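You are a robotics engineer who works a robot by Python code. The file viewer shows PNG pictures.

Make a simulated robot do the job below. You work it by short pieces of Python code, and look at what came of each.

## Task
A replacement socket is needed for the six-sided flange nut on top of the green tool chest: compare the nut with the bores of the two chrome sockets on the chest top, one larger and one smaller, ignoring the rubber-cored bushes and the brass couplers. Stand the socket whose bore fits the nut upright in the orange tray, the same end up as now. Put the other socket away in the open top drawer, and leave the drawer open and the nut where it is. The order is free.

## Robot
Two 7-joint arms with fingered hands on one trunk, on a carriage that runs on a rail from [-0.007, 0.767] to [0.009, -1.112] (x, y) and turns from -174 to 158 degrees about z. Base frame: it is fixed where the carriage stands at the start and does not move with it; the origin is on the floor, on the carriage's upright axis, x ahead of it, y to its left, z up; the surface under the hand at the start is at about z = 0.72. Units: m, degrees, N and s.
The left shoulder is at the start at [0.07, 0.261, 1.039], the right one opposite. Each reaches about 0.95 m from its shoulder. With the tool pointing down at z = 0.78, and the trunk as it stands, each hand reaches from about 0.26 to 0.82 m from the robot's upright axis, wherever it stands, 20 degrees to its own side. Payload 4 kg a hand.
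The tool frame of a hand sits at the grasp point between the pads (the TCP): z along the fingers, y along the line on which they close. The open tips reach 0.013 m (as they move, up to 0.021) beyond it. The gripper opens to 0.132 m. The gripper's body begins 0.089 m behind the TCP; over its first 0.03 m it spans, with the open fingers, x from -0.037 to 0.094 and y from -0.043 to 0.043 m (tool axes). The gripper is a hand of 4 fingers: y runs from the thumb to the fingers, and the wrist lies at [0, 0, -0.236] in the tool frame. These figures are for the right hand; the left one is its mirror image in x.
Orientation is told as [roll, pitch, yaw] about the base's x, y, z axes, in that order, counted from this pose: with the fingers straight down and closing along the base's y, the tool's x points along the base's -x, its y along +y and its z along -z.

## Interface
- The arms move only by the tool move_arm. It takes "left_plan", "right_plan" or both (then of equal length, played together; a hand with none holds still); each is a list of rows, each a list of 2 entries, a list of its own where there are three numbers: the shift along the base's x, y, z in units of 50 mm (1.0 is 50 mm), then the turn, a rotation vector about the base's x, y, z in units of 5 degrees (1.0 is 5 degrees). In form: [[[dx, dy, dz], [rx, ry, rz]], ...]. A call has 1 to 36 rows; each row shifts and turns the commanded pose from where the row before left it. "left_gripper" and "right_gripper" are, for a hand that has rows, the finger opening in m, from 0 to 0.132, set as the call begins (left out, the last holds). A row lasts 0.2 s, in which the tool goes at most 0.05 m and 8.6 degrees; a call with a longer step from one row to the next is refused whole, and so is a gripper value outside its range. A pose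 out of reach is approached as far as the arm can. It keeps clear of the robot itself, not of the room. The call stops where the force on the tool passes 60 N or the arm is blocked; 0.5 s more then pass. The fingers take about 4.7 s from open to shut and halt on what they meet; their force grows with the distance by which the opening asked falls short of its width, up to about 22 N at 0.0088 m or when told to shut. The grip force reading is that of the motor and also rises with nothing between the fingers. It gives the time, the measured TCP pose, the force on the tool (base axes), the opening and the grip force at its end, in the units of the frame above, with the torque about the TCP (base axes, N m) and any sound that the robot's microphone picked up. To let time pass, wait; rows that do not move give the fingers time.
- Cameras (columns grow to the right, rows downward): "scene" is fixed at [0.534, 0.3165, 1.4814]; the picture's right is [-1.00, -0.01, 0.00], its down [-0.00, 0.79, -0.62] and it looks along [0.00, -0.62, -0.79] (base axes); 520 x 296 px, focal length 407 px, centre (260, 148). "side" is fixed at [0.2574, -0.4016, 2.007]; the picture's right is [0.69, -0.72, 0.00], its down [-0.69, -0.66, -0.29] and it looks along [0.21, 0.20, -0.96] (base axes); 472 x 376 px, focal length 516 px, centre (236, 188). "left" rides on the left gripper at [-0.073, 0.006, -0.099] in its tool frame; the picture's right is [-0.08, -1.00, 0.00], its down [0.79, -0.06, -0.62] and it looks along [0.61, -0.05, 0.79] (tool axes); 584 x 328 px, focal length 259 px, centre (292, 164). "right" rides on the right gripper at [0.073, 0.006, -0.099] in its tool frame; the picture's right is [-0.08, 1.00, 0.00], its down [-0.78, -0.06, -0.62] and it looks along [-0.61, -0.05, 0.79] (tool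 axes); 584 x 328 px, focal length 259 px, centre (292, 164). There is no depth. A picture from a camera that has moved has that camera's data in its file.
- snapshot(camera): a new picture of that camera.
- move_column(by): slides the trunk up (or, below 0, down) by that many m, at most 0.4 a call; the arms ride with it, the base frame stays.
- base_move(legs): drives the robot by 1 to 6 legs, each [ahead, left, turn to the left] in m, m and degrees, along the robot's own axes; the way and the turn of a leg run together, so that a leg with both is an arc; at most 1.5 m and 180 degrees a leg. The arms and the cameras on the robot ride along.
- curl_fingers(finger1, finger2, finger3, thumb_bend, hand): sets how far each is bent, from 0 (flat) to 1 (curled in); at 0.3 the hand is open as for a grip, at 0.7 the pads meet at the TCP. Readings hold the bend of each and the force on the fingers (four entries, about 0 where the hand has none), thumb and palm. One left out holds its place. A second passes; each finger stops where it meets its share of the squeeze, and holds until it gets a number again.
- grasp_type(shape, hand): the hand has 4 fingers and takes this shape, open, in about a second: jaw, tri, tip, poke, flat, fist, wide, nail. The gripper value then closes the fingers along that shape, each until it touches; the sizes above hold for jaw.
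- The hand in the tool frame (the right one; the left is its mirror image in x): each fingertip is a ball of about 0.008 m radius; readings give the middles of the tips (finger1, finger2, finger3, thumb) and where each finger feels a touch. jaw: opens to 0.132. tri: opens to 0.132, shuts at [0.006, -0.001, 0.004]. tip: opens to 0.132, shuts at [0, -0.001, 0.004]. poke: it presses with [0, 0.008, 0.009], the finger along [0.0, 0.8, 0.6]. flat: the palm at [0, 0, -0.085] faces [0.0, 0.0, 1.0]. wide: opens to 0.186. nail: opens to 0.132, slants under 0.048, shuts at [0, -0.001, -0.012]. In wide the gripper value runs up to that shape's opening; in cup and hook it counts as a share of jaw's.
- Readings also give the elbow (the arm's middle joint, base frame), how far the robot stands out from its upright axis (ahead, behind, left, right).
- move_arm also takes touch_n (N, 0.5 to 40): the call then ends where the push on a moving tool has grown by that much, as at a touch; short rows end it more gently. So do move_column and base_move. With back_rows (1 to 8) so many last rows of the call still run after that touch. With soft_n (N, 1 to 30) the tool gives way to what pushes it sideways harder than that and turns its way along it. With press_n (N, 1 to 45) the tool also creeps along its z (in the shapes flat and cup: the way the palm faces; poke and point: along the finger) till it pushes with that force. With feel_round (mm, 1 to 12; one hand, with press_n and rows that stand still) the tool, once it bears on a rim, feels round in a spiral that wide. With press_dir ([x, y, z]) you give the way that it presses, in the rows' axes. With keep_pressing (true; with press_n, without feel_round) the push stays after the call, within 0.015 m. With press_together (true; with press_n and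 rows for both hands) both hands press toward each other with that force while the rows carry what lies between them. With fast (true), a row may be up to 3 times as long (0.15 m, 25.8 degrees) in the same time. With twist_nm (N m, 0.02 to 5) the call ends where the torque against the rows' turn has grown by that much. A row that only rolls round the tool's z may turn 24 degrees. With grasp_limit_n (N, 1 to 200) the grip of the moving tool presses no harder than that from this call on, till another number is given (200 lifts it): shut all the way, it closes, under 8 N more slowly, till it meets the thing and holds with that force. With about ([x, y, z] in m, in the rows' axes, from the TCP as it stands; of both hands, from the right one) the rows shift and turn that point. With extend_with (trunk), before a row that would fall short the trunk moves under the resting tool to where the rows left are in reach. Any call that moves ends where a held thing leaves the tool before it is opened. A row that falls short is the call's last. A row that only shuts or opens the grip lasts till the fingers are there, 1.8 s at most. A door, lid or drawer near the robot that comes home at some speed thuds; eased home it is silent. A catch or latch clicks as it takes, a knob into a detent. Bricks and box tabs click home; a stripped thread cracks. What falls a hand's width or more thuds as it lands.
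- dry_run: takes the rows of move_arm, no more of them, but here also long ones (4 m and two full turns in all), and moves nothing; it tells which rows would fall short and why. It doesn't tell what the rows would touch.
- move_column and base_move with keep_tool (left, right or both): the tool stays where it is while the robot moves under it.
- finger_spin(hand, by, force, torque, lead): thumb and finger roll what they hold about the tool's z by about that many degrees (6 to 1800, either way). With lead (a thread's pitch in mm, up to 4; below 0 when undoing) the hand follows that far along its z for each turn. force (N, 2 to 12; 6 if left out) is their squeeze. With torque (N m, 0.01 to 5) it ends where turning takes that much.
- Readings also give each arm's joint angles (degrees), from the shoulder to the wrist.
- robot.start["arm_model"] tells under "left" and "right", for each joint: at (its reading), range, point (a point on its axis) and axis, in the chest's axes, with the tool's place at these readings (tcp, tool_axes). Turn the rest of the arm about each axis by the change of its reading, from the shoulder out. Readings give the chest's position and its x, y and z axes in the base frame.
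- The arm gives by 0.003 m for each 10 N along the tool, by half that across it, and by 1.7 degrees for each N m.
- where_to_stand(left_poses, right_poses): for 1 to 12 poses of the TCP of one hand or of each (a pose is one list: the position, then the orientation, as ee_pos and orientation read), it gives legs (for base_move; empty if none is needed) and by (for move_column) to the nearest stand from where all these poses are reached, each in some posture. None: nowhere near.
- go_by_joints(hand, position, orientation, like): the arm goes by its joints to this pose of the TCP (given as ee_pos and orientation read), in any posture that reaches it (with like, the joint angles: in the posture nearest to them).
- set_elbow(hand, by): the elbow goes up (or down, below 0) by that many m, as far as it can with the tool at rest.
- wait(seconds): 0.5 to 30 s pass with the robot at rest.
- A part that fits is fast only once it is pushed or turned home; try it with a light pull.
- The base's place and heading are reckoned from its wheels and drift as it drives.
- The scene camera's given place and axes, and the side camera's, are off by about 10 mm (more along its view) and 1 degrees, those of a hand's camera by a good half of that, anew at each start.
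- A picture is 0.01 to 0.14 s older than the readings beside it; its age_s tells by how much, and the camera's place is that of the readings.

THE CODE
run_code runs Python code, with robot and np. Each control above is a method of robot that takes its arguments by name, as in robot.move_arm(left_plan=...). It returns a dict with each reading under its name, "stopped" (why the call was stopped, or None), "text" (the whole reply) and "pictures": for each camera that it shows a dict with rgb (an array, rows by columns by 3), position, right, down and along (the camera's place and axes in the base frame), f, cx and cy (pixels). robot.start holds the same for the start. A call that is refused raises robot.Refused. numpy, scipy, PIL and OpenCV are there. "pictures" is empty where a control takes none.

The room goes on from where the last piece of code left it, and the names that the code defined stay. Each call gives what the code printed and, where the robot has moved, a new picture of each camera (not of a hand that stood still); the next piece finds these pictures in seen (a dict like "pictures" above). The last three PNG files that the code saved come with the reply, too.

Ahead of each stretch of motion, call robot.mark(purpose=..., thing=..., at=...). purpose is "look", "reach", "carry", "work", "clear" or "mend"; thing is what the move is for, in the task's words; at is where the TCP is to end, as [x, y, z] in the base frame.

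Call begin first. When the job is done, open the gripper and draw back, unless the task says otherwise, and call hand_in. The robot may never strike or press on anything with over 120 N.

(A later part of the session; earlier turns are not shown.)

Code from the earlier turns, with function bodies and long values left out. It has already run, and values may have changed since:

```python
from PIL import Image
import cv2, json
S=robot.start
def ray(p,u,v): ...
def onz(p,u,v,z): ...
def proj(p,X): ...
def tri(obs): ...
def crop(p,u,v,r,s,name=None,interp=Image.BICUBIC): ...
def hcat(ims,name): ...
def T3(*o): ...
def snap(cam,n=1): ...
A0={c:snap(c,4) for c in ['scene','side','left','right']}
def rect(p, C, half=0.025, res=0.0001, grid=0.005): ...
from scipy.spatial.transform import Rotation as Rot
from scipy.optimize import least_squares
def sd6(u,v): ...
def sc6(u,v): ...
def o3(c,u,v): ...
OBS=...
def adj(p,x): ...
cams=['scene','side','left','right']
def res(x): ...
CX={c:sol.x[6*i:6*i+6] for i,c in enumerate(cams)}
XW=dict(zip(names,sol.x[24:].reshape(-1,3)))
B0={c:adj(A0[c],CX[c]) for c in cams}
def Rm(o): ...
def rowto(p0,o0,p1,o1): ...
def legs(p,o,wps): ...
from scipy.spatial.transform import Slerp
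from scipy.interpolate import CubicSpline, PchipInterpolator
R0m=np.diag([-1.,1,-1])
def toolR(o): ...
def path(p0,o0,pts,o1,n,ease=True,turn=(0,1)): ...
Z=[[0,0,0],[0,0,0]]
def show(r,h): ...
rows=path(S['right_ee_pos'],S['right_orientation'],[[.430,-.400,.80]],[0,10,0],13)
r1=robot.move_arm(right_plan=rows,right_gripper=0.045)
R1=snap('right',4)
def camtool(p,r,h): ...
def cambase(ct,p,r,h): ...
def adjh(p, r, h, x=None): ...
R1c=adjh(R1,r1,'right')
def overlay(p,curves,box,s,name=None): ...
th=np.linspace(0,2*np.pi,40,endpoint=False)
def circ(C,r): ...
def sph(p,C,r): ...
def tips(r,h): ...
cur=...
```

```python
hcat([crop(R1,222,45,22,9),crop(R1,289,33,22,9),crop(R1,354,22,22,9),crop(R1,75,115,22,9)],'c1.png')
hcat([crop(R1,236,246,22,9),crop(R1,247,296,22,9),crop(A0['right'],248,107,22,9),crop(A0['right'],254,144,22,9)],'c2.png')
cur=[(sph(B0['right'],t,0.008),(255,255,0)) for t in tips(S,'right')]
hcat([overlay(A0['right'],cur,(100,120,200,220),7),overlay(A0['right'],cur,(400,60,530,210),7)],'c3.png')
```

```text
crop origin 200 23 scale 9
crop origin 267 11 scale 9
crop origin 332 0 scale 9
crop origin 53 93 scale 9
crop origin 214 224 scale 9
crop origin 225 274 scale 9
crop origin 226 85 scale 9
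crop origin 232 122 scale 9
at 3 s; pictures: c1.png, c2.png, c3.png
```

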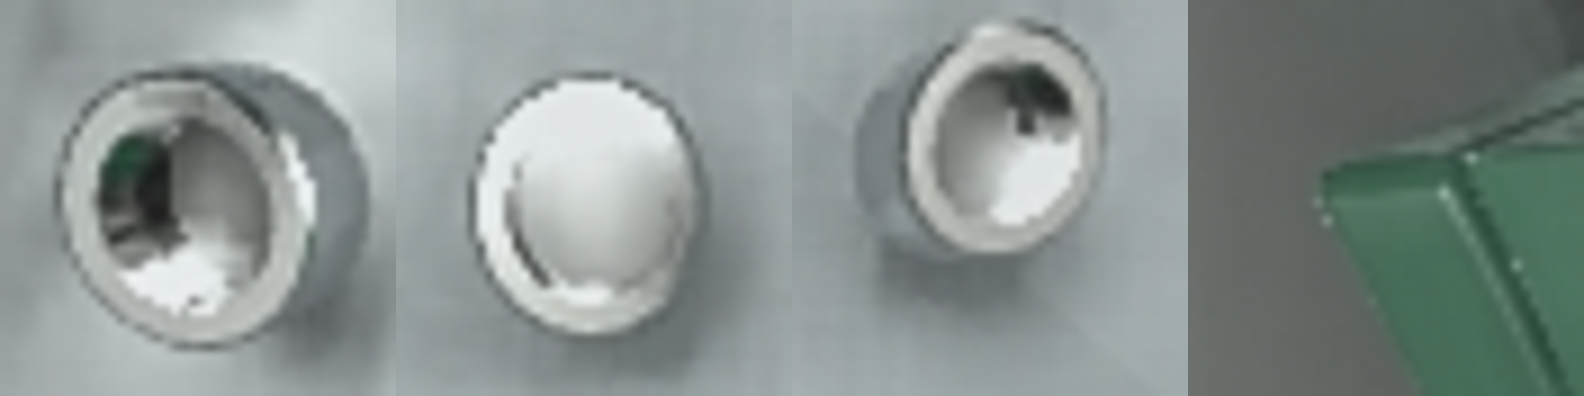

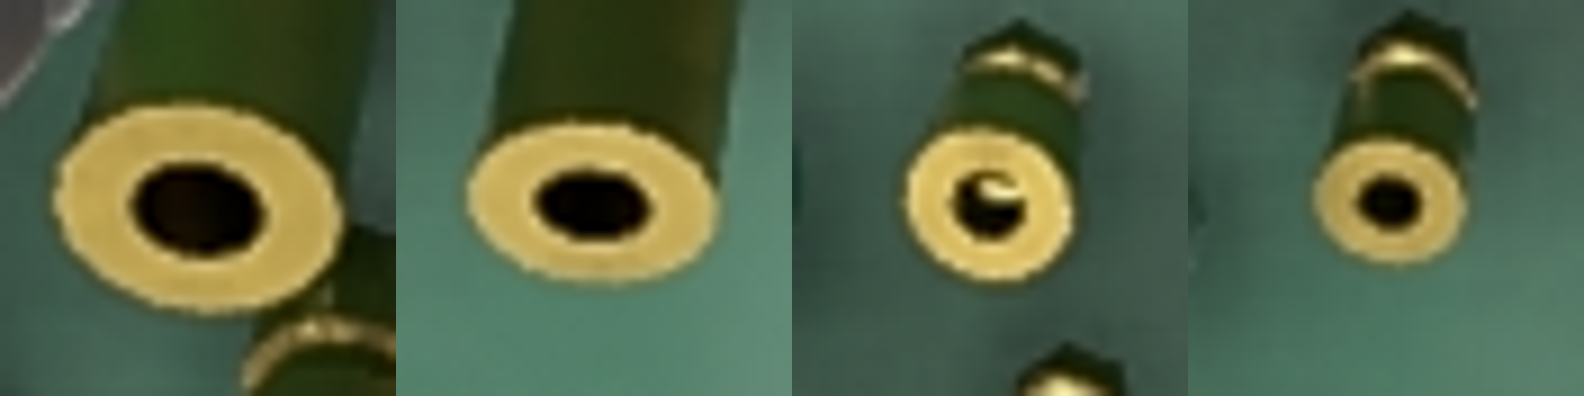

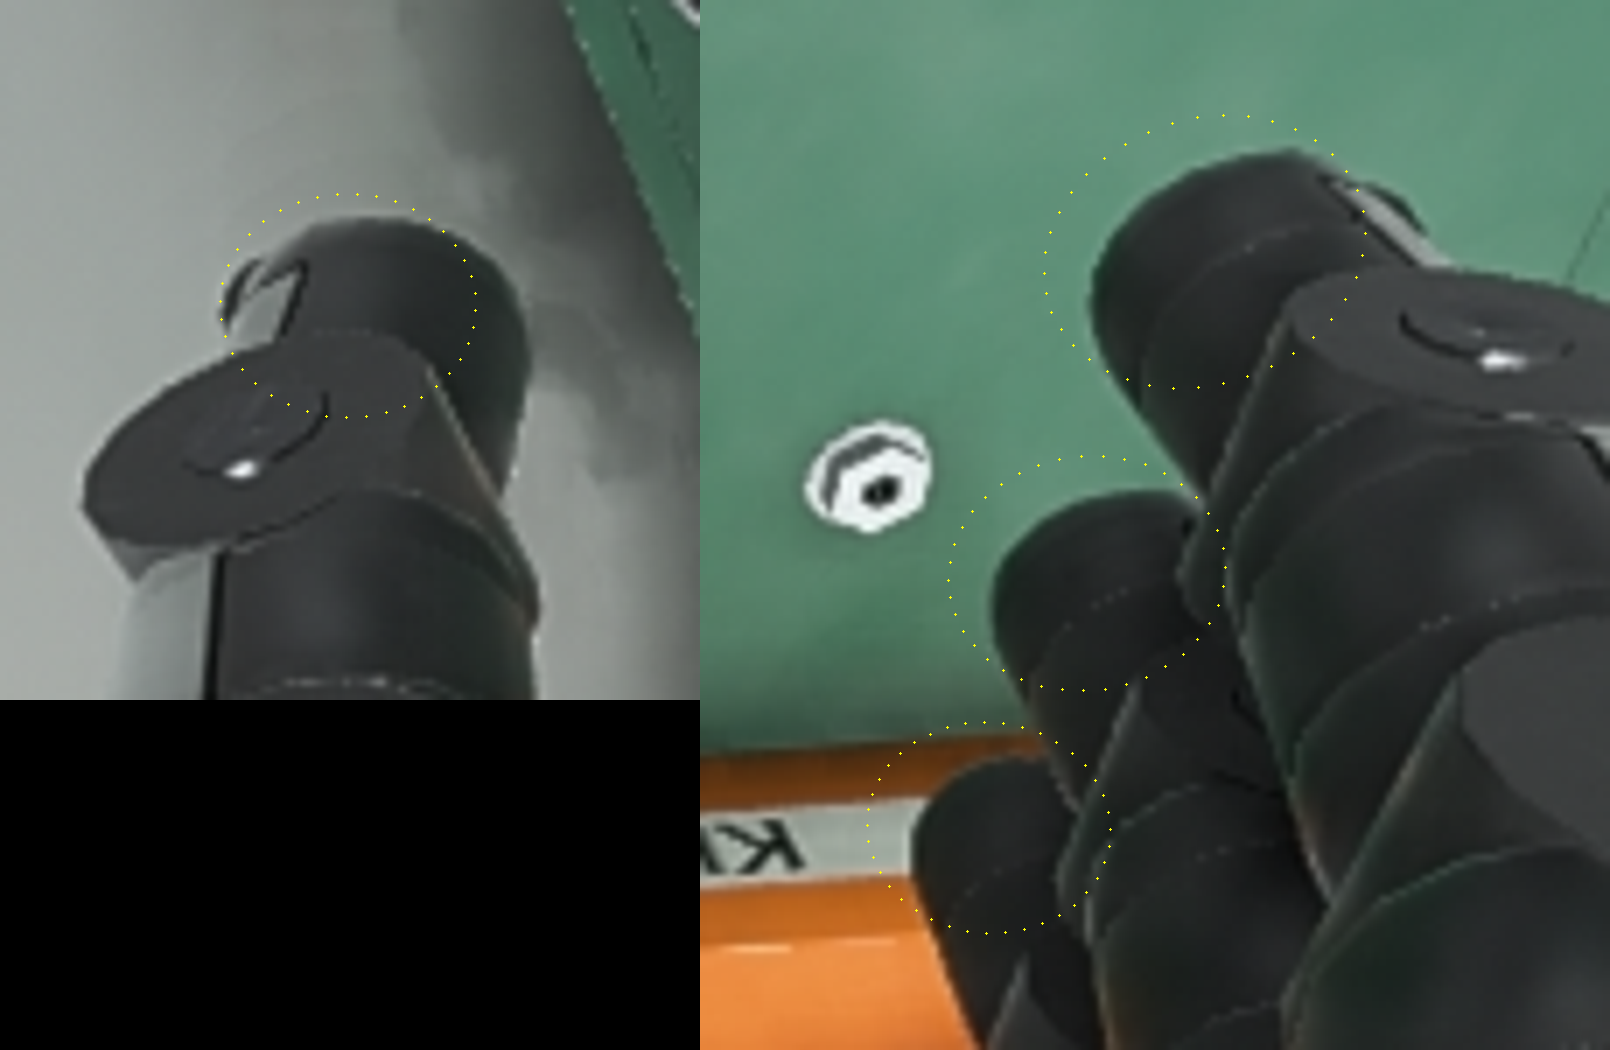

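```python
VIEWS={'scene':('scene',A0['scene'],None),'side':('side',A0['side'],None),'left':('left',A0['left'],S),'right':('right',A0['right'],S),'R1':('right',R1,r1)}
FIX=[]
for t,uv in zip(tips(r1,'right'),[(1212,272),(1173,577),(1149,824),(295,648)]): FIX.append(('R1',t,np.array([200+uv[0]/7,70+uv[1]/7]),1.0))
for t in tips(S,'right'): FIX.append(('right',t,proj(B0['right'],t)+[5.2,4.0],1.3))
OBS['small'].append(('R1',269+450/16,94+545/16))
OBS['c6'].append(('R1',200+186/9,23+211/9))
OBS['c5'].append(('R1',267+(587-396)/9,11+207/9))
OBS['c4'].append(('R1',332+(1006-792)/9,139/9))
OBS['chestNR'].append(('R1',53+(1318-1188)/9,93+200/9))
OBS['br1']=[('R1',214+198/9,224+209/9),('right',226+(989-792)/9,85+205/9),o3('left',1702,250)]
OBS['br2']=[('R1',225+(593-396)/9,274+205/9),('right',232+(1390-1188)/9,122+202/9)]
OBS.pop('drfNL')
def BA():
    global CX,XW,V
    names=list(OBS);hv=[v for v in VIEWS if VIEWS[v][2] is not None];nb=24+6*len(hv)
    def views(x):
        out={}
        for v,(c,p,r) in VIEWS.items():
            xc=x[6*cams.index(c):6*cams.index(c)+6]
            if r is None: out[v]=adj(p,xc)
            else: k=24+6*hv.index(v);out[v]=adj(adjh(p,r,c,xc),x[k:k+6])
        return out
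    x0=np.r_[np.concatenate([CX[c] for c in cams]),np.zeros(6*len(hv))]
    C=views(x0);X0=np.array([tri([(C[c],u,v) for c,u,v in OBS[n]])[0] for n in names])
    def res(x):
        C=views(x);X=dict(zip(names,x[nb:].reshape(-1,3)));r=[]
        for n in names:
            for c,u,v in OBS[n]: r+=list((proj(C[c],X[n])-[u,v])/0.4)
        for c,t,uv,s in FIX: r+=list((proj(C[c],t)-uv)/s)
        for i,c in enumerate(cams):
            s=1 if i<2 else .6
            r+=list(x[6*i:6*i+3]/(0.01*s))+list(x[6*i+3:6*i+6]/np.radians(1*s))
        for i in range(len(hv)):
            k=24+6*i;r+=list(x[k:k+3]/0.0004)+list(x[k+3:k+6]/np.radians(.08))
        for g in (['chestFL','chestNL','chestNR','chestFR'],['trayFL','trayNL','trayFR','trayNR'],['drNL','drNR'],[n for n in names if len(n)==2]):
            z=np.array([X[n][2] for n in g]);r+=list((z-z.mean())/0.001)
        return np.array(r)
    sol=least_squares(res,np.r_[x0,X0.ravel()],loss='soft_l1',x_scale=0.01,max_nfev=40)
    CX={c:sol.x[6*i:6*i+6] for i,c in enumerate(cams)};XW=dict(zip(names,sol.x[nb:].reshape(-1,3)));V=views(sol.x)
    for c in cams: print(c,CX[c][:3],np.degrees(CX[c][3:]))
    for n in names: print(n,XW[n],[np.round(proj(V[c],XW[n])-[u,v],1).tolist() for c,u,v in OBS[n]])
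    print([np.round(proj(V[c],t)-uv,1).tolist() for c,t,uv,s in FIX])
BA()
p=V['R1'];cur=[(sph(p,t,0.008),(255,255,0)) for t in tips(r1,'right')]
cur+=[(proj(p,circ(XW['small'],0.0088)),(255,0,0)),(proj(p,circ([*XW['small'][:2],XW['chestNR'][2]],0.0088)),(255,0,0))]
overlay(R1,cur,(200,70,420,220),7,'c1.png')
```

```text
scene [ 0.0056  0.0017 -0.0055] [-0.3433  0.6191 -0.4833]
side [-0.0018  0.0078 -0.0104] [-0.5466  0.1749  0.0833]
left [ 0.0009 -0.0045  0.0059] [-0.6003  0.1103  0.1633]
right [-0.0042 -0.0054 -0.0007] [-0.0453  0.0595  0.0398]
nut [ 0.5912 -0.1938  0.7339] [[0.2, 0.0], [-0.0, -0.1], [0.2, 0.5]]
small [ 0.4276 -0.4042  0.7599] [[-0.5, -0.2], [0.0, -0.0], [0.1, 0.1], [0.2, -0.1], [0.2, 0.1]]
large [ 0.7805 -0.0519  0.761 ] [[-0.1, 0.1], [-0.1, -0.0]]
trayFL [ 0.8254 -0.107   0.7952] [[0.4, 0.4], [0.0, 0.7]]
trayNL [ 0.6702 -0.1099  0.7936] [[-0.4, 0.0], [-0.2, -0.2]]
trayFR [ 0.8304 -0.3408  0.7938] [[-0.1, -0.2], [0.4, 0.5], [-0.4, 0.6]]
trayNR [ 0.6739 -0.3434  0.7936] [[-0.2, 0.1], [-0.0, 0.2]]
chestFL [ 0.8213 -0.0365  0.725 ] [[-0.1, 0.2], [-0.2, -0.0]]
chestNL [ 0.4079 -0.0466  0.7245] [[0.7, -0.1], [-0.1, 0.3]]
chestNR [ 0.4175 -0.5746  0.7259] [[-0.1, 0.4], [-0.0, -0.1], [-0.4, -0.7], [0.1, -0.6]]
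chestFR [ 0.8322 -0.5696  0.7244] [[0.2, 0.6], [-0.1, 0.5]]
drNL [ 0.2105 -0.0892  0.6862] [[-0.1, -0.1], [-0.1, -0.5], [0.2, -0.5]]
drNR [ 0.2171 -0.5408  0.6864] [[-0.2, -0.3], [0.1, -0.6]]
drfNR [ 0.2101 -0.5561  0.5605] [[-0.2, -0.2], [0.0, -0.4]]
sill1 [ 0.8747 -0.5096  0.744 ] [[-0.1, -0.5], [-0.0, -0.5], [-0.1, -0.5]]
sill2 [ 0.9875 -0.5099  0.7443] [[2.0, -0.6], [0.8, -0.3], [0.5, -0.5]]
a1 [ 0.2463 -0.1286  0.6139] [[-0.1, 0.3], [-0.0, -0.6]]
a3 [ 0.251  -0.2633  0.6132] [[0.0, 0.0], [-0.2, 0.3], [0.1, 0.6]]
a4 [ 0.253  -0.3316  0.6134] [[0.2, 0.1], [-0.2, 0.1], [-0.2, 0.2]]
a5 [ 0.2553 -0.4182  0.6134] [[-0.1, 0.1], [-0.2, -0.0]]
b1 [ 0.2945 -0.1332  0.613 ] [[-0.1, -0.2], [0.1, 0.1]]
b2 [ 0.2998 -0.2025  0.6131] [[0.2, -0.1], [0.2, 0.0], [0.0, 0.1]]
b3 [ 0.3051 -0.2664  0.6132] [[-0.0, -0.1], [0.1, -0.1], [0.0, -0.1]]
b4 [ 0.3113 -0.3417  0.6133] [[-0.0, 0.1], [-0.2, -0.0], [-0.1, 0.1]]
b5 [ 0.317  -0.4189  0.6129] [[0.0, -0.2], [0.1, 0.4], [0.6, 0.3]]
b6 [ 0.3228 -0.4858  0.6131] [[0.1, -0.1], [-0.2, 0.2], [0.1, 0.4]]
c1 [ 0.3431 -0.1239  0.6132] [[-0.2, -0.1], [0.2, -0.0]]
c3 [ 0.3593 -0.2598  0.6132] [[0.1, -0.1], [0.1, -0.0]]
c4 [ 0.3678 -0.3417  0.6135] [[-0.4, 0.2], [0.1, 0.0], [-0.0, 0.1]]
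c5 [ 0.379  -0.4099  0.6136] [[0.1, 0.1], [-0.1, 0.2], [0.0, -0.1]]
c6 [ 0.3854 -0.4818  0.6135] [[-0.3, -0.1], [0.0, 0.6], [-0.2, 0.1]]
br1 [ 0.5155 -0.4563  0.7688] [[0.0, 0.1], [-0.0, -0.3], [0.0, -0.1]]
br2 [ 0.5751 -0.4576  0.7678] [[0.0, 0.0], [-0.1, -0.0]]
[[0.1, -0.5], [0.2, 0.6], [-0.4, -0.5], [-0.7, 0.4], [0.8, 0.8], [0.0, 0.2], [-0.5, -0.3], [0.6, -1.1]]
at 3 s; pictures: c1.png
```

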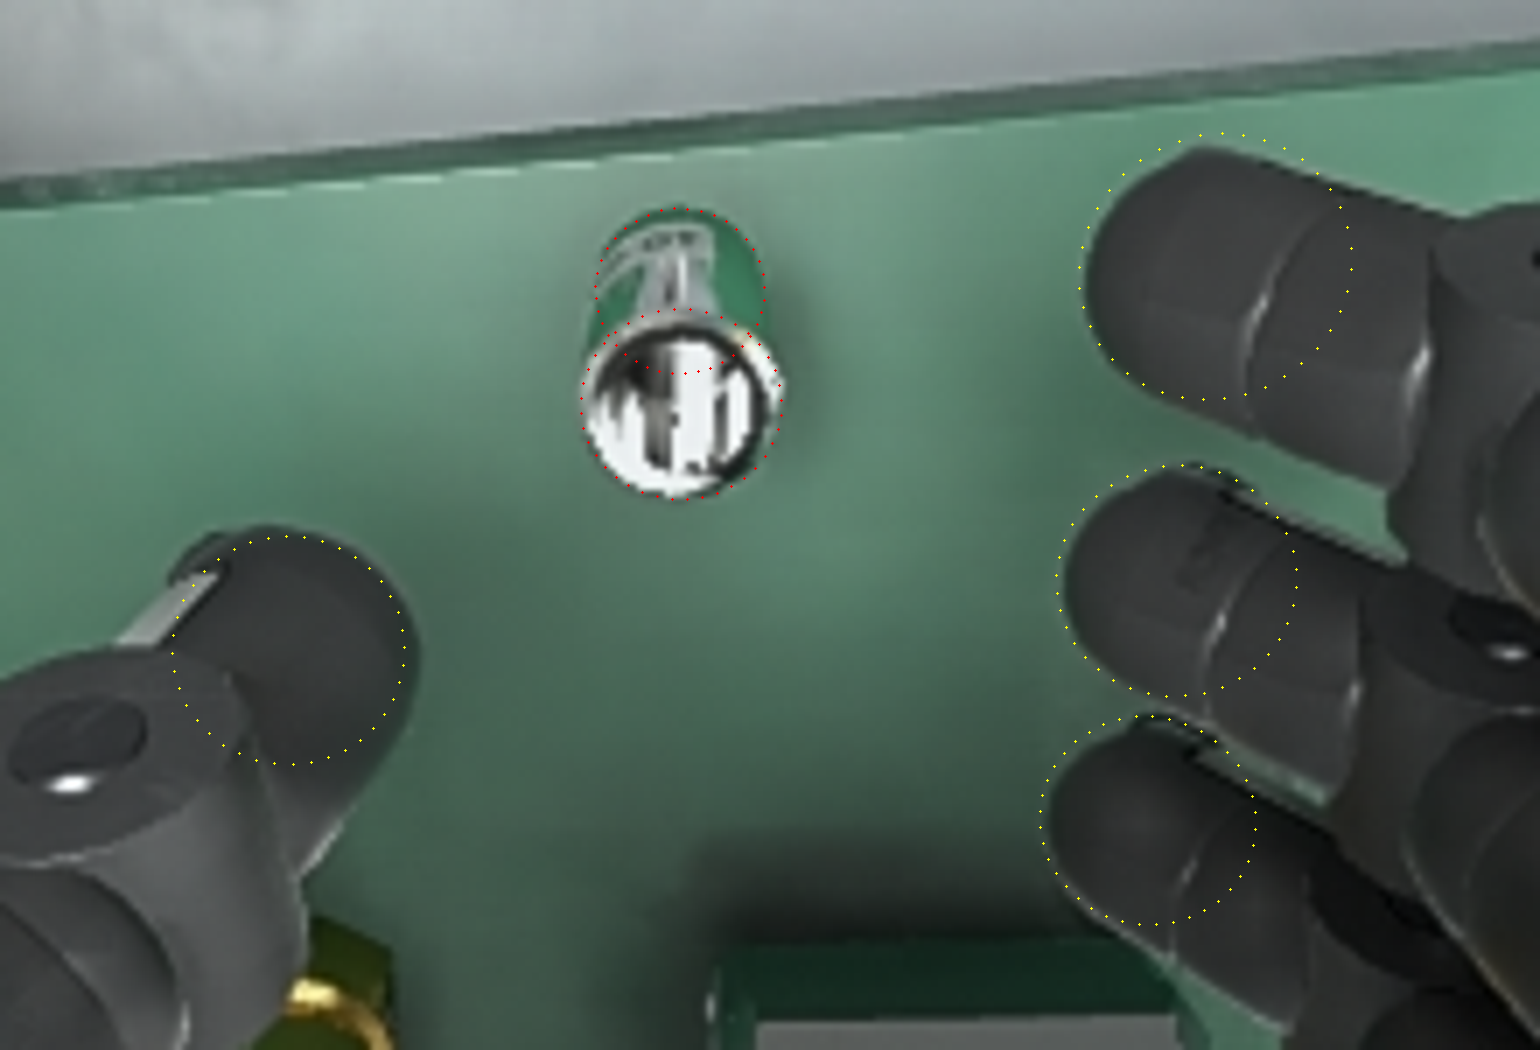

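```python
G=[.4284,-.4041,.7555]
robot.mark(purpose='reach',thing='smaller chrome socket',at=G)
r=robot.move_arm(right_plan=path([.430,-.400,.8005],[0,10,0],[[.4286,-.4038,.778],G],[0,10,0],4),right_gripper=0.034)
show(r,'right')
if r['stopped'] is None and np.linalg.norm(np.array(r['right_ee_pos'])-G)<0.002:
    r2=robot.move_arm(right_plan=[Z],right_gripper=0.006,grasp_limit_n=9)
    show(r2,'right')
```

```text
stopped None clock 4.3
ee_pos [0.4301, -0.4034, 0.7547]
orientation [0.0, 9.9, 0.0]
contact_force [-0.2, -0.7, -0.5]
torque [0.01, 0.01, 0.03]
grip_width 0.0347
gripper_force 0.1
finger forces [0.1, 0.0, 0.0, 0.1, 0.1, 0.0]
fingertips [[0.0234, 0.0246, 0.0048], [-0.0003, 0.0247, 0.0041], [-0.0234, 0.0253, 0.0055], [0.0006, -0.026, 0.0032]]
joint angles [82.0, 72.6, -89.3, 104.7, -88.9, 92.3, 122.1]
elbow [0.2098, -0.6051, 1.018]
[("right joints allow a turn about the tool's z of", [50.0, -290.0])] [-0.0002, -0.0002, 1.0388] [0.0018, 0.0017, 0.1]
at 4 s; pictures: scene, right, side
```

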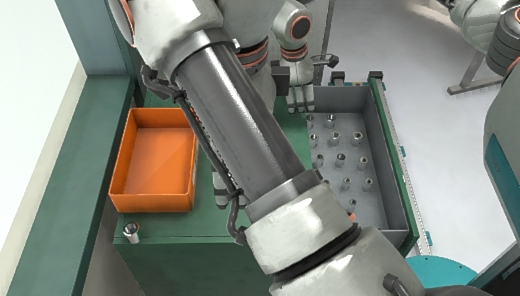

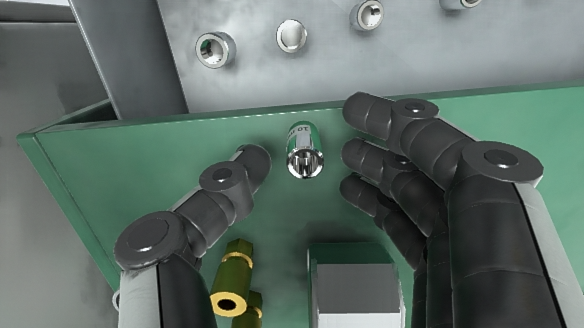

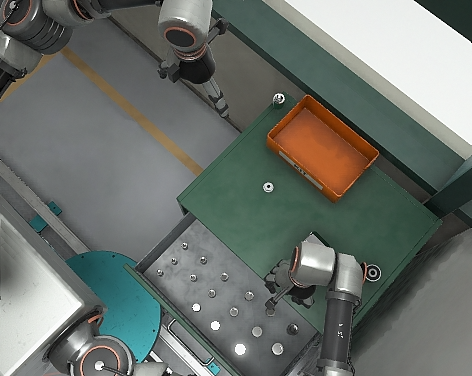

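```python
r2=r;R2=snap('right',3)
VIEWS['R2']=('right',R2,r2)
p=adjh(R2,r2,'right');print(camtool(R2,r2,'right')['position'])
rr=dict(r2);rr['right_ee_pos']=np.array(R2['position'])-toolR(r2['right_orientation'])@np.array([.0725,.0055,-.099]);print(rr['right_ee_pos'])
tp=tips(rr,'right')
cur=[(sph(p,t,0.008),(255,255,0)) for t in tp]
cur+=[(proj(p,circ(XW['small'],0.0088)),(255,0,0)),(proj(p,circ([*XW['small'][:2],.725],0.0088)),(255,0,0)),(proj(p,np.linspace(tp[1],tp[3],30)),(0,255,255)),(proj(p,circ([*XW['small'][:2],.751],0.0005)),(255,0,255))]
overlay(R2,cur,(220,80,400,220),8,'c1.png')
```

```text
[ 0.072   0.0052 -0.0989]
[ 0.4306 -0.4037  0.7545]
at 4 s; pictures: c1.png
```

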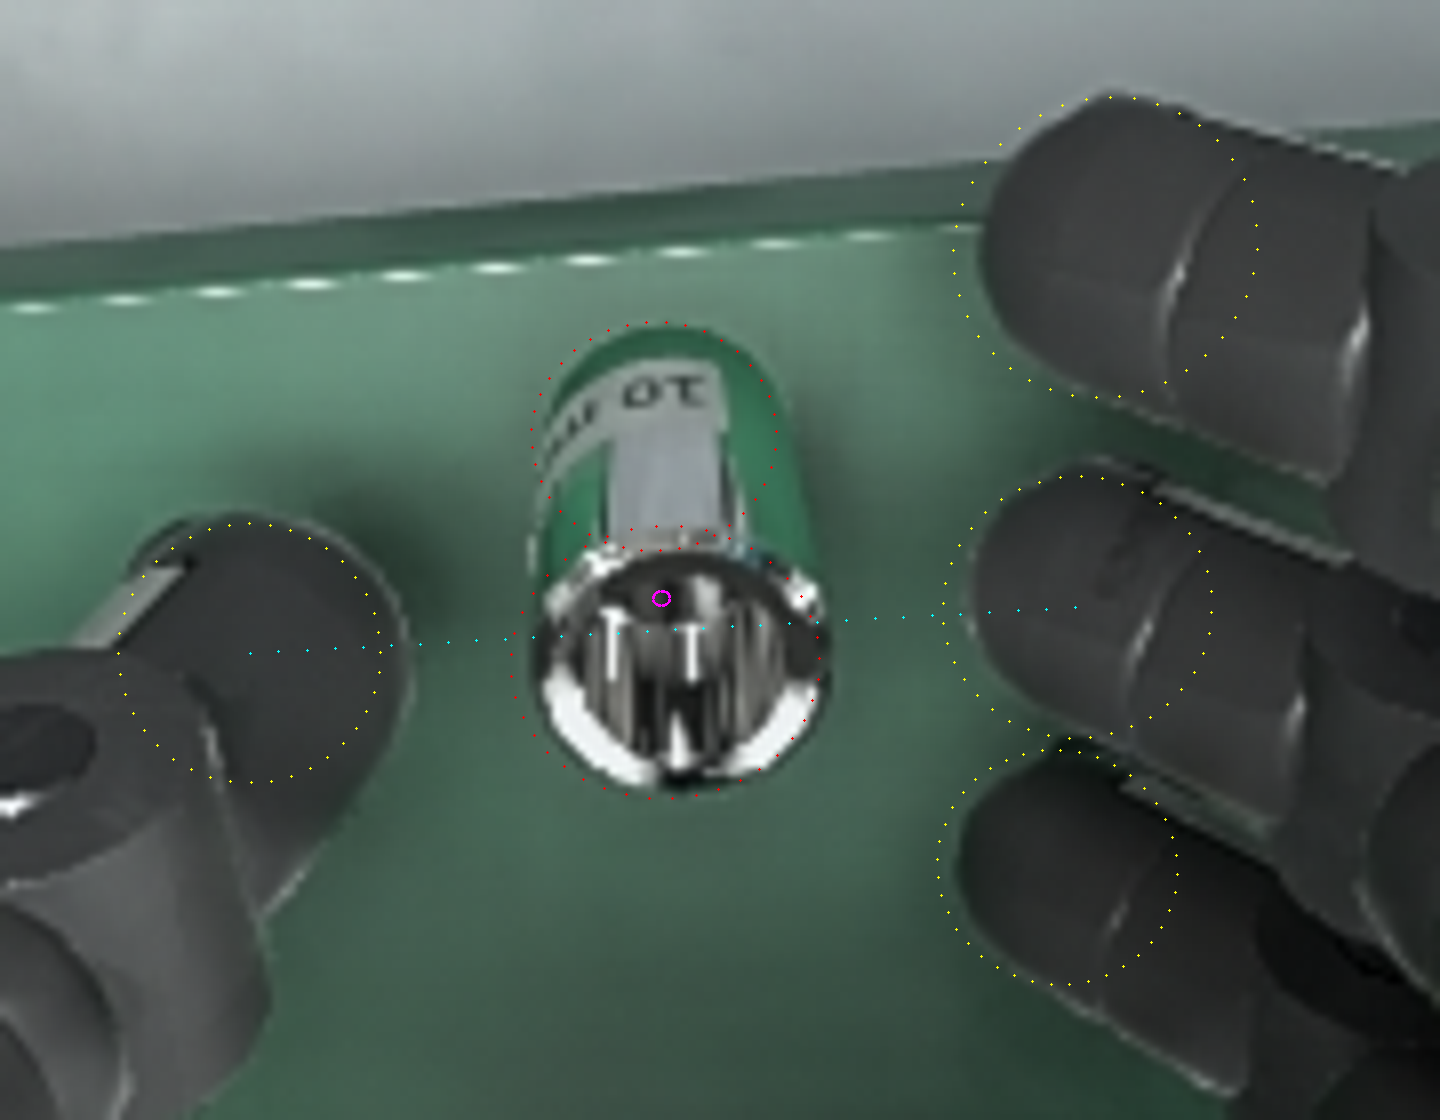

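```python
r3=robot.move_arm(right_plan=[[[-.002/.05,-.0007/.05,0],[0,0,0]],Z,Z,Z,Z],right_gripper=0.006,grasp_limit_n=9)
show(r3,'right')
R3=snap('right',2);crop(R3,305,150,70,7,'c1.png')
```

```text
stopped None clock 5.7
ee_pos [0.4284, -0.4028, 0.7547]
orientation [0.0, 9.9, 0.0]
contact_force [0.7, 0.5, 1.2]
torque [0.02, -0.01, 0.0]
grip_width 0.0145
gripper_force 8.7
finger forces [0.0, 4.6, 0.0, 0.0, 4.7, 0.1]
fingertips [[0.0234, 0.0097, 0.004], [-0.0004, 0.0166, 0.006], [-0.0238, 0.01, 0.004], [-0.0001, -0.0144, 0.0015]]
joint angles [81.9, 72.8, -89.3, 105.0, -88.9, 92.2, 122.2]
elbow [0.2095, -0.6058, 1.0216]
[('left_mean force', [-0.03, -0.27, -0.2]), ('right_mean force', [0.03, 0.12, 0.02]), ('right_touch', [None, [-0.0017, 0.0113, 0.0047], None, [-0.0014, -0.0075, 0.003]]), ("right joints allow a turn about the tool's z of", [50.0, -290.0])] [-0.0002, -0.0002, 1.0388] [0.0018, 0.0017, 0.1]
crop origin 235 80 scale 7
at 6 s; pictures: scene, right, side, c1.png
```

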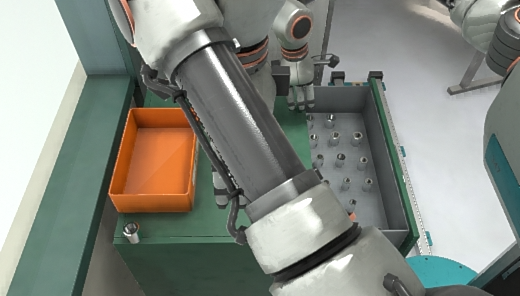

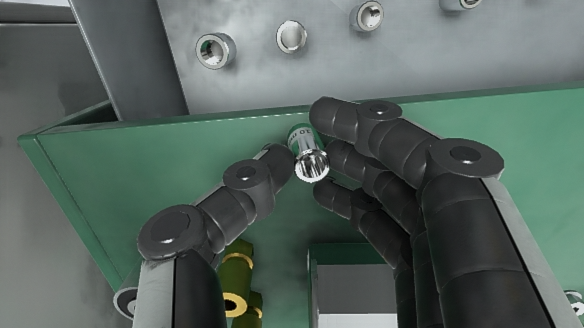

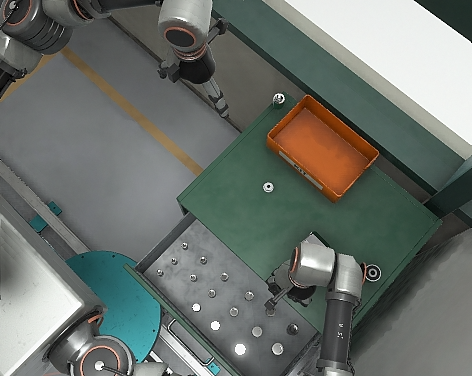

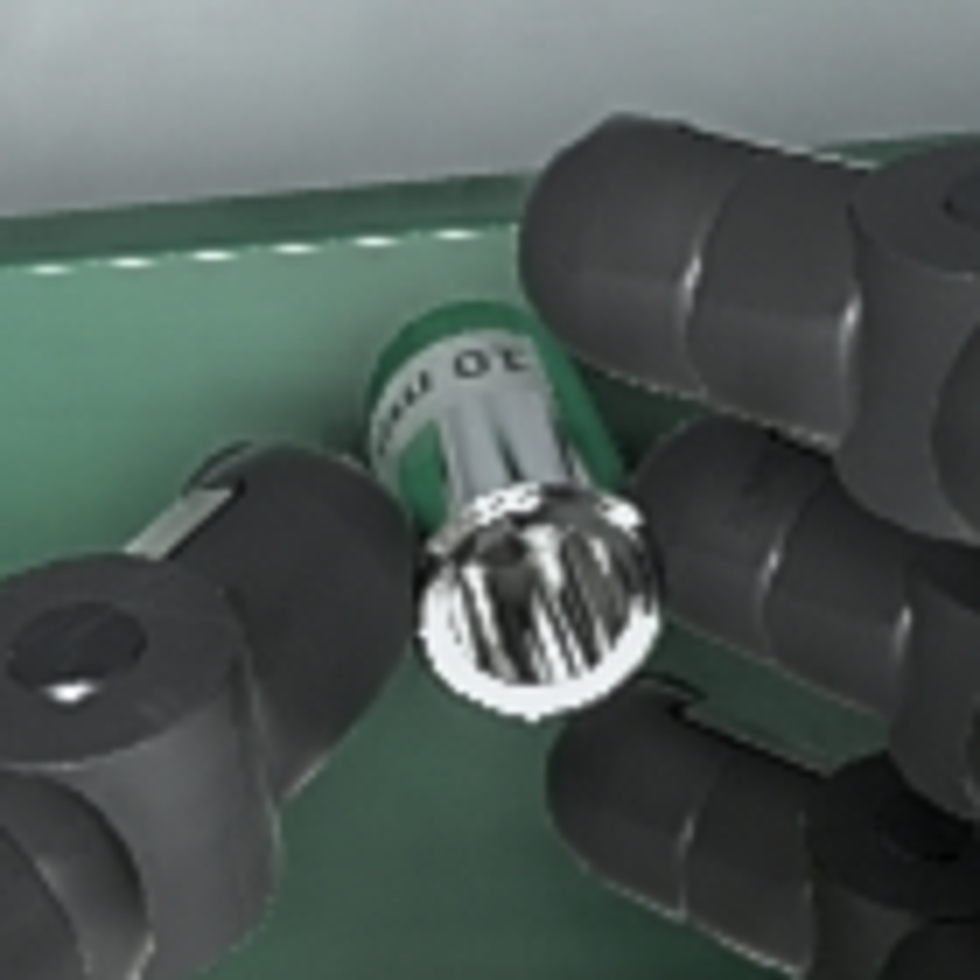

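```python
O=[6.5,10,0]
rows=path(r3['right_ee_pos'],[0,10,0],[[.427,-.402,.775],[.39,-.36,.787],[.30,-.245,.745],[.265,-.195,.695],[.261,-.190,.665]],O,14,turn=(0.1,0.8))
d=robot.dry_run(right_plan=rows+legs([.261,-.19,.665],O,[([.258,-.19,.605],O),([.26,-.19,.66],O),([.33,-.24,.78],[0,0,20])]));print(d['text'])
if 'short' not in d['text']:
    robot.mark(purpose='carry',thing='smaller chrome socket, to the open top drawer',at=[.259,-.19,.61])
    r4=robot.move_arm(right_plan=rows);show(r4,'right')
    R4=snap('right',3);crop(R4,305,150,70,7,'c1.png')
```

```text
every row is in reach
right fingertips at the last pose, as now bent (base frame): [[0.303, -0.241, 0.777], [0.322, -0.226, 0.775], [0.346, -0.225, 0.777], [0.333, -0.255, 0.779]]
stopped None clock 9.1
ee_pos [0.2604, -0.1925, 0.6658]
orientation [6.6, 9.8, 0.2]
contact_force [-0.3, -0.4, 0.2]
torque [0.02, 0.0, 0.01]
grip_width 0.0116
gripper_force 8.8
finger forces [0.0, 5.1, 0.1, 0.1, 5.2, 0.0]
fingertips [[0.0237, 0.0094, 0.0034], [0.0003, 0.0166, 0.0052], [-0.0231, 0.0087, 0.0034], [-0.0005, -0.0151, 0.0034]]
joint angles [67.5, 55.0, -96.0, 134.3, -105.6, 77.1, 170.3]
elbow [0.2909, -0.5484, 0.9438]
[('right_touch', [None, [-0.0012, 0.0101, 0.0054], None, [-0.0009, -0.0072, 0.0031]]), ("right joints allow a turn about the tool's z of", [0.0, -350.0])] [-0.0002, -0.0002, 1.0392] [0.0018, 0.0017, 0.1]
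crop origin 235 80 scale 7
at 9 s; pictures: scene, right, side, c1.png
```

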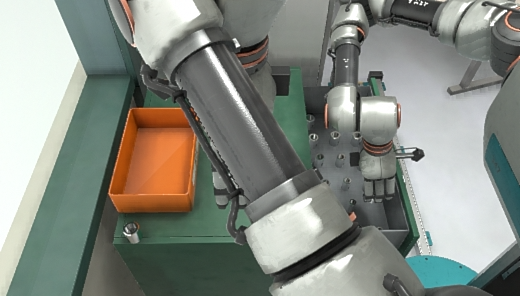

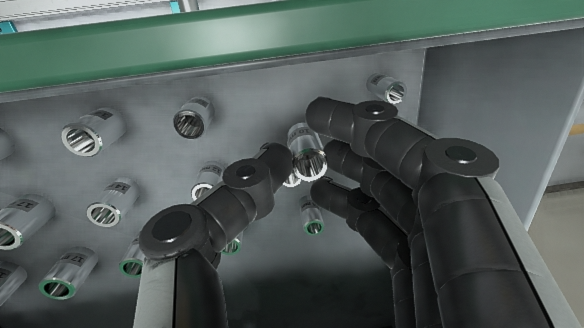

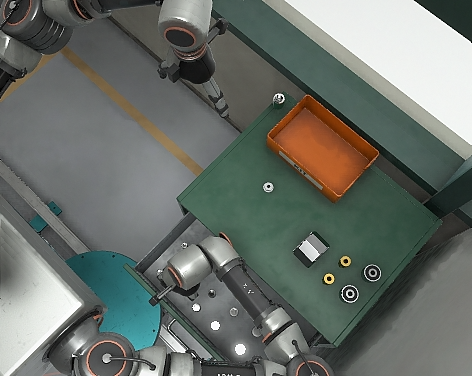

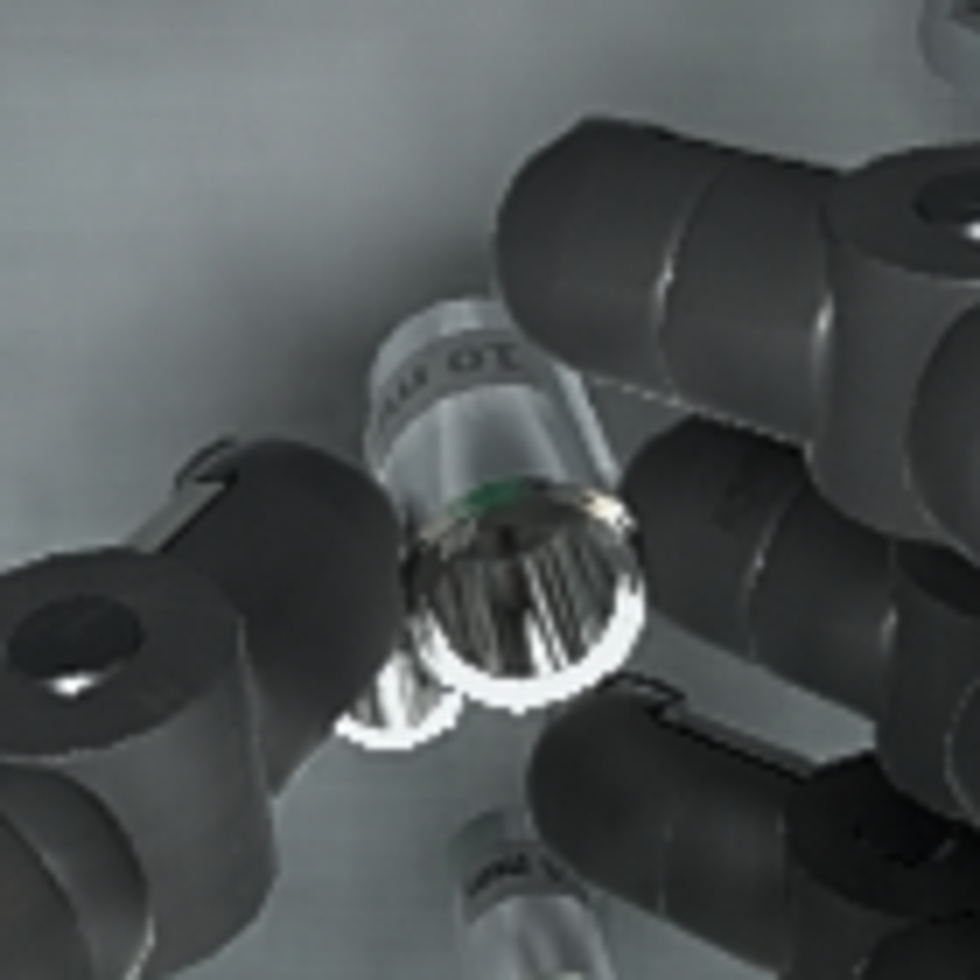

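```python
p=adjh(R4,r4,'right')
XW['c2']=onz(V['side'],*sd6(440,300)[1:],0.6133)
cur=[]
for n,rad in (('a1',.008),('a3',.011),('a4',.012),('b2',.0095),('b3',.011),('b4',.012),('c2',.0095),('c4',.012),('b1',.008)):
    cur+=[(proj(p,circ(XW[n],rad)),(255,0,0)),(proj(p,circ(XW[n]-[0,0,.035],rad)),(255,255,0))]
print('a1',onz(p,394,93,.6133),'a3',onz(p,188,124,.6133),'b2',onz(p,235+393/7,80+685/7,.6133))
print('rim',[onz(p,u,v,.686) for u,v in ((0,103),(292,66),(583,25))])
print('panel top',tri([(V['side'],372/3,797/3),(V['left'],908/3,560/3),(V['scene'],260+955/6,70+998/6)]))
top=onz(p,235+526/7,80+595/7,r4['right_ee_pos'][2]+0.005);print('top',top)
cur+=[(proj(p,circ(top,.0085)),(0,255,255)),(proj(p,circ(top-[0,0,.035],.0085)),(0,255,255)),(proj(p,circ([top[0],top[1],.578],.0085)),(255,0,255))]
overlay(R4,cur,(40,10,460,310),4,'c1.png')
overlay(R4,cur,(270,110,345,195),12,'c2.png')
crop(snap('scene',3),390,170,60,8,'c3.png')
```

```text
a1 [ 0.2467 -0.1272  0.6133] a3 [ 0.251  -0.2599  0.6133] b2 [ 0.3    -0.199   0.6133]
rim [array([ 0.2153, -0.2897,  0.686 ]), array([ 0.214 , -0.1976,  0.686 ]), array([ 0.2113, -0.0984,  0.686 ])]
panel top (array([ 0.1967, -0.0687,  0.6986]), [[-0.0, 0.2], [-0.4, -0.1], [-0.1, -0.4]])
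top [ 0.2597 -0.1919  0.6708]
crop origin 330 110 scale 8
at 9 s; pictures: c1.png, c2.png, c3.png
```

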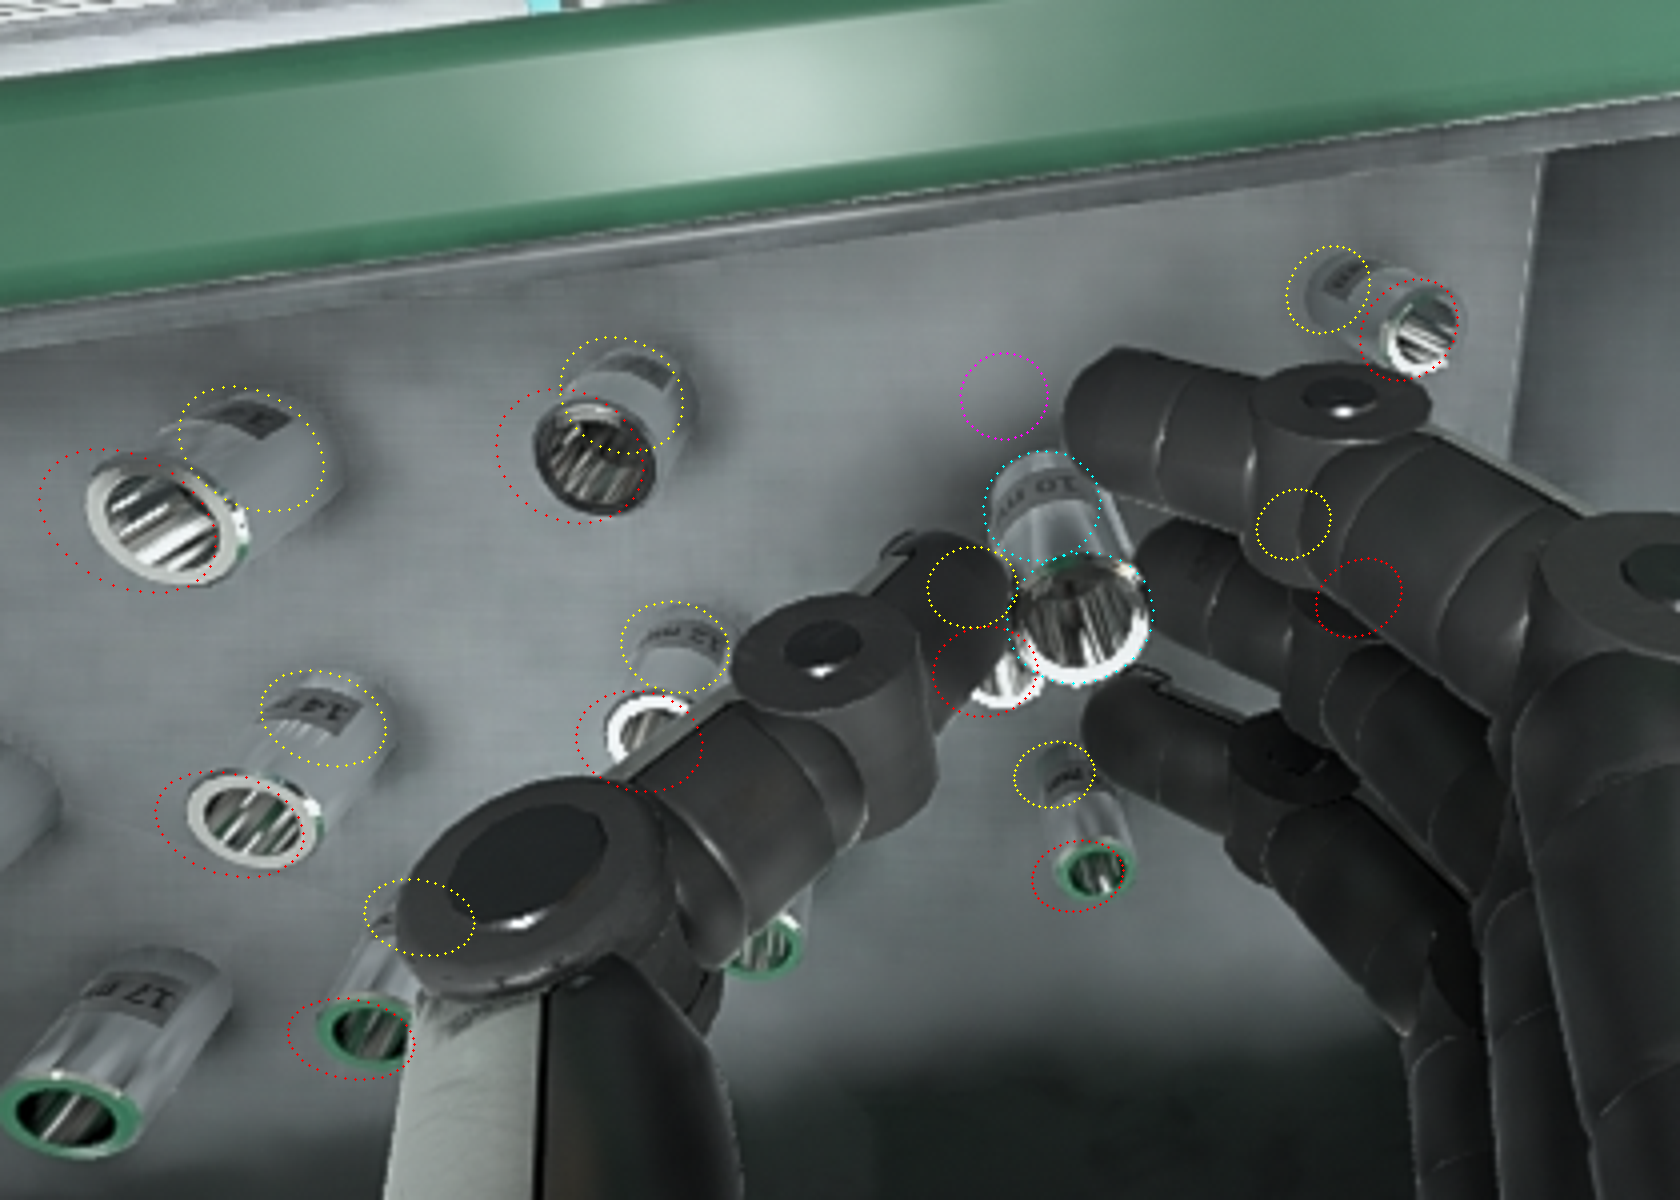

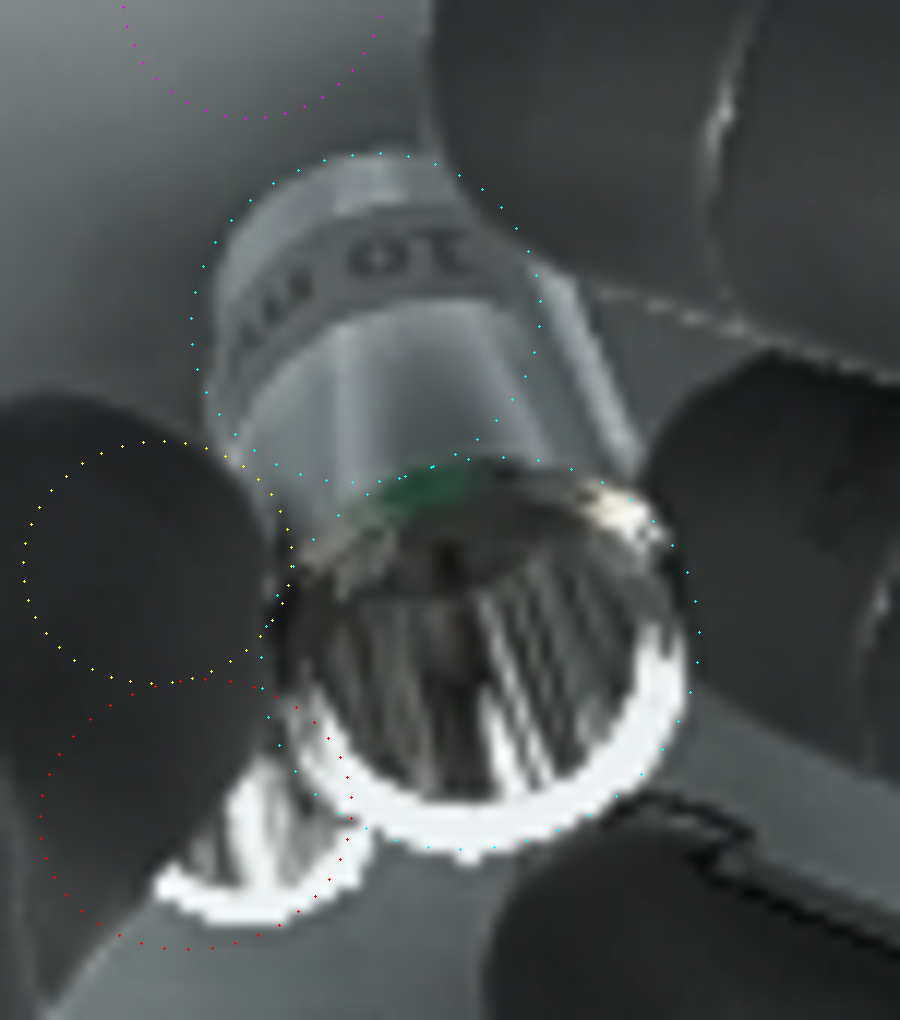

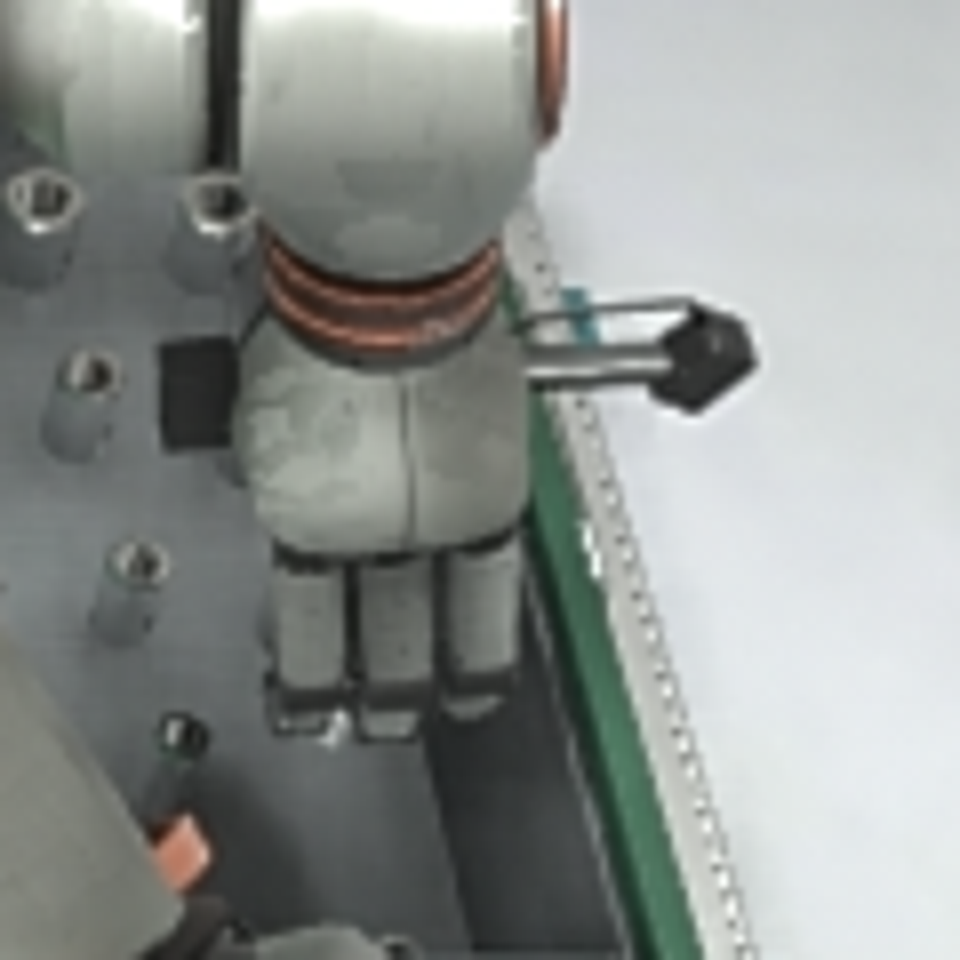

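```python
rows=path(r4['right_ee_pos'],O,[[.257,-.189,.64],[.2565,-.188,.612]],[6.2,10,3],8,ease=False,turn=(0,.5))+[[[0,0,-.0014/.05],[0,0,0]]]*11
d=robot.dry_run(right_plan=rows);print(d['text'])
if 'short' not in d['text']:
    robot.mark(purpose='carry',thing='smaller chrome socket, to the open top drawer',at=[.2565,-.188,.605])
    r5=robot.move_arm(right_plan=rows,touch_n=2.0);show(r5,'right')
    R5=snap('right',3);crop(R5,305,150,70,7,'c1.png')
```

```text
every row is in reach
right fingertips at the last pose, as now bent (base frame): [[0.232, -0.18, 0.599], [0.253, -0.171, 0.593], [0.277, -0.177, 0.591], [0.255, -0.202, 0.592]]
stopped stopped in row 13 (right hand): the force on the tool changed by as much as was asked; the commanded pose now lies on the row's line, as far along as the tool got clock 12.8
ee_pos [0.2547, -0.1877, 0.6063]
orientation [6.4, 9.7, 2.9]
contact_force [-0.3, 0.4, 0.4]
torque [-0.02, 0.0, -0.03]
grip_width 0.0118
gripper_force 8.3
finger forces [0.0, 5.6, 0.0, 0.1, 5.8, 0.1]
fingertips [[0.0237, 0.0094, 0.0034], [0.0003, 0.0166, 0.0052], [-0.0231, 0.0087, 0.0034], [-0.0005, -0.0151, 0.0034]]
joint angles [62.5, 51.9, -100.2, 129.0, -112.7, 72.9, 167.4]
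elbow [0.2935, -0.5361, 0.9177]
[('right_touch', [None, [-0.0009, 0.0095, 0.0052], None, [-0.001, -0.007, 0.0024]]), ("right joints allow a turn about the tool's z of", [10.0, -360.0]), ('stopped in row 13 (right hand)', "the force on the tool changed by as much as was asked; the commanded pose now lies on the row's line, as far along as the tool got")] [-0.0008, 0.0004, 1.0373] [0.0018, 0.0017, 0.1]
crop origin 235 80 scale 7
at 13 s; pictures: scene, right, side, c1.png
```

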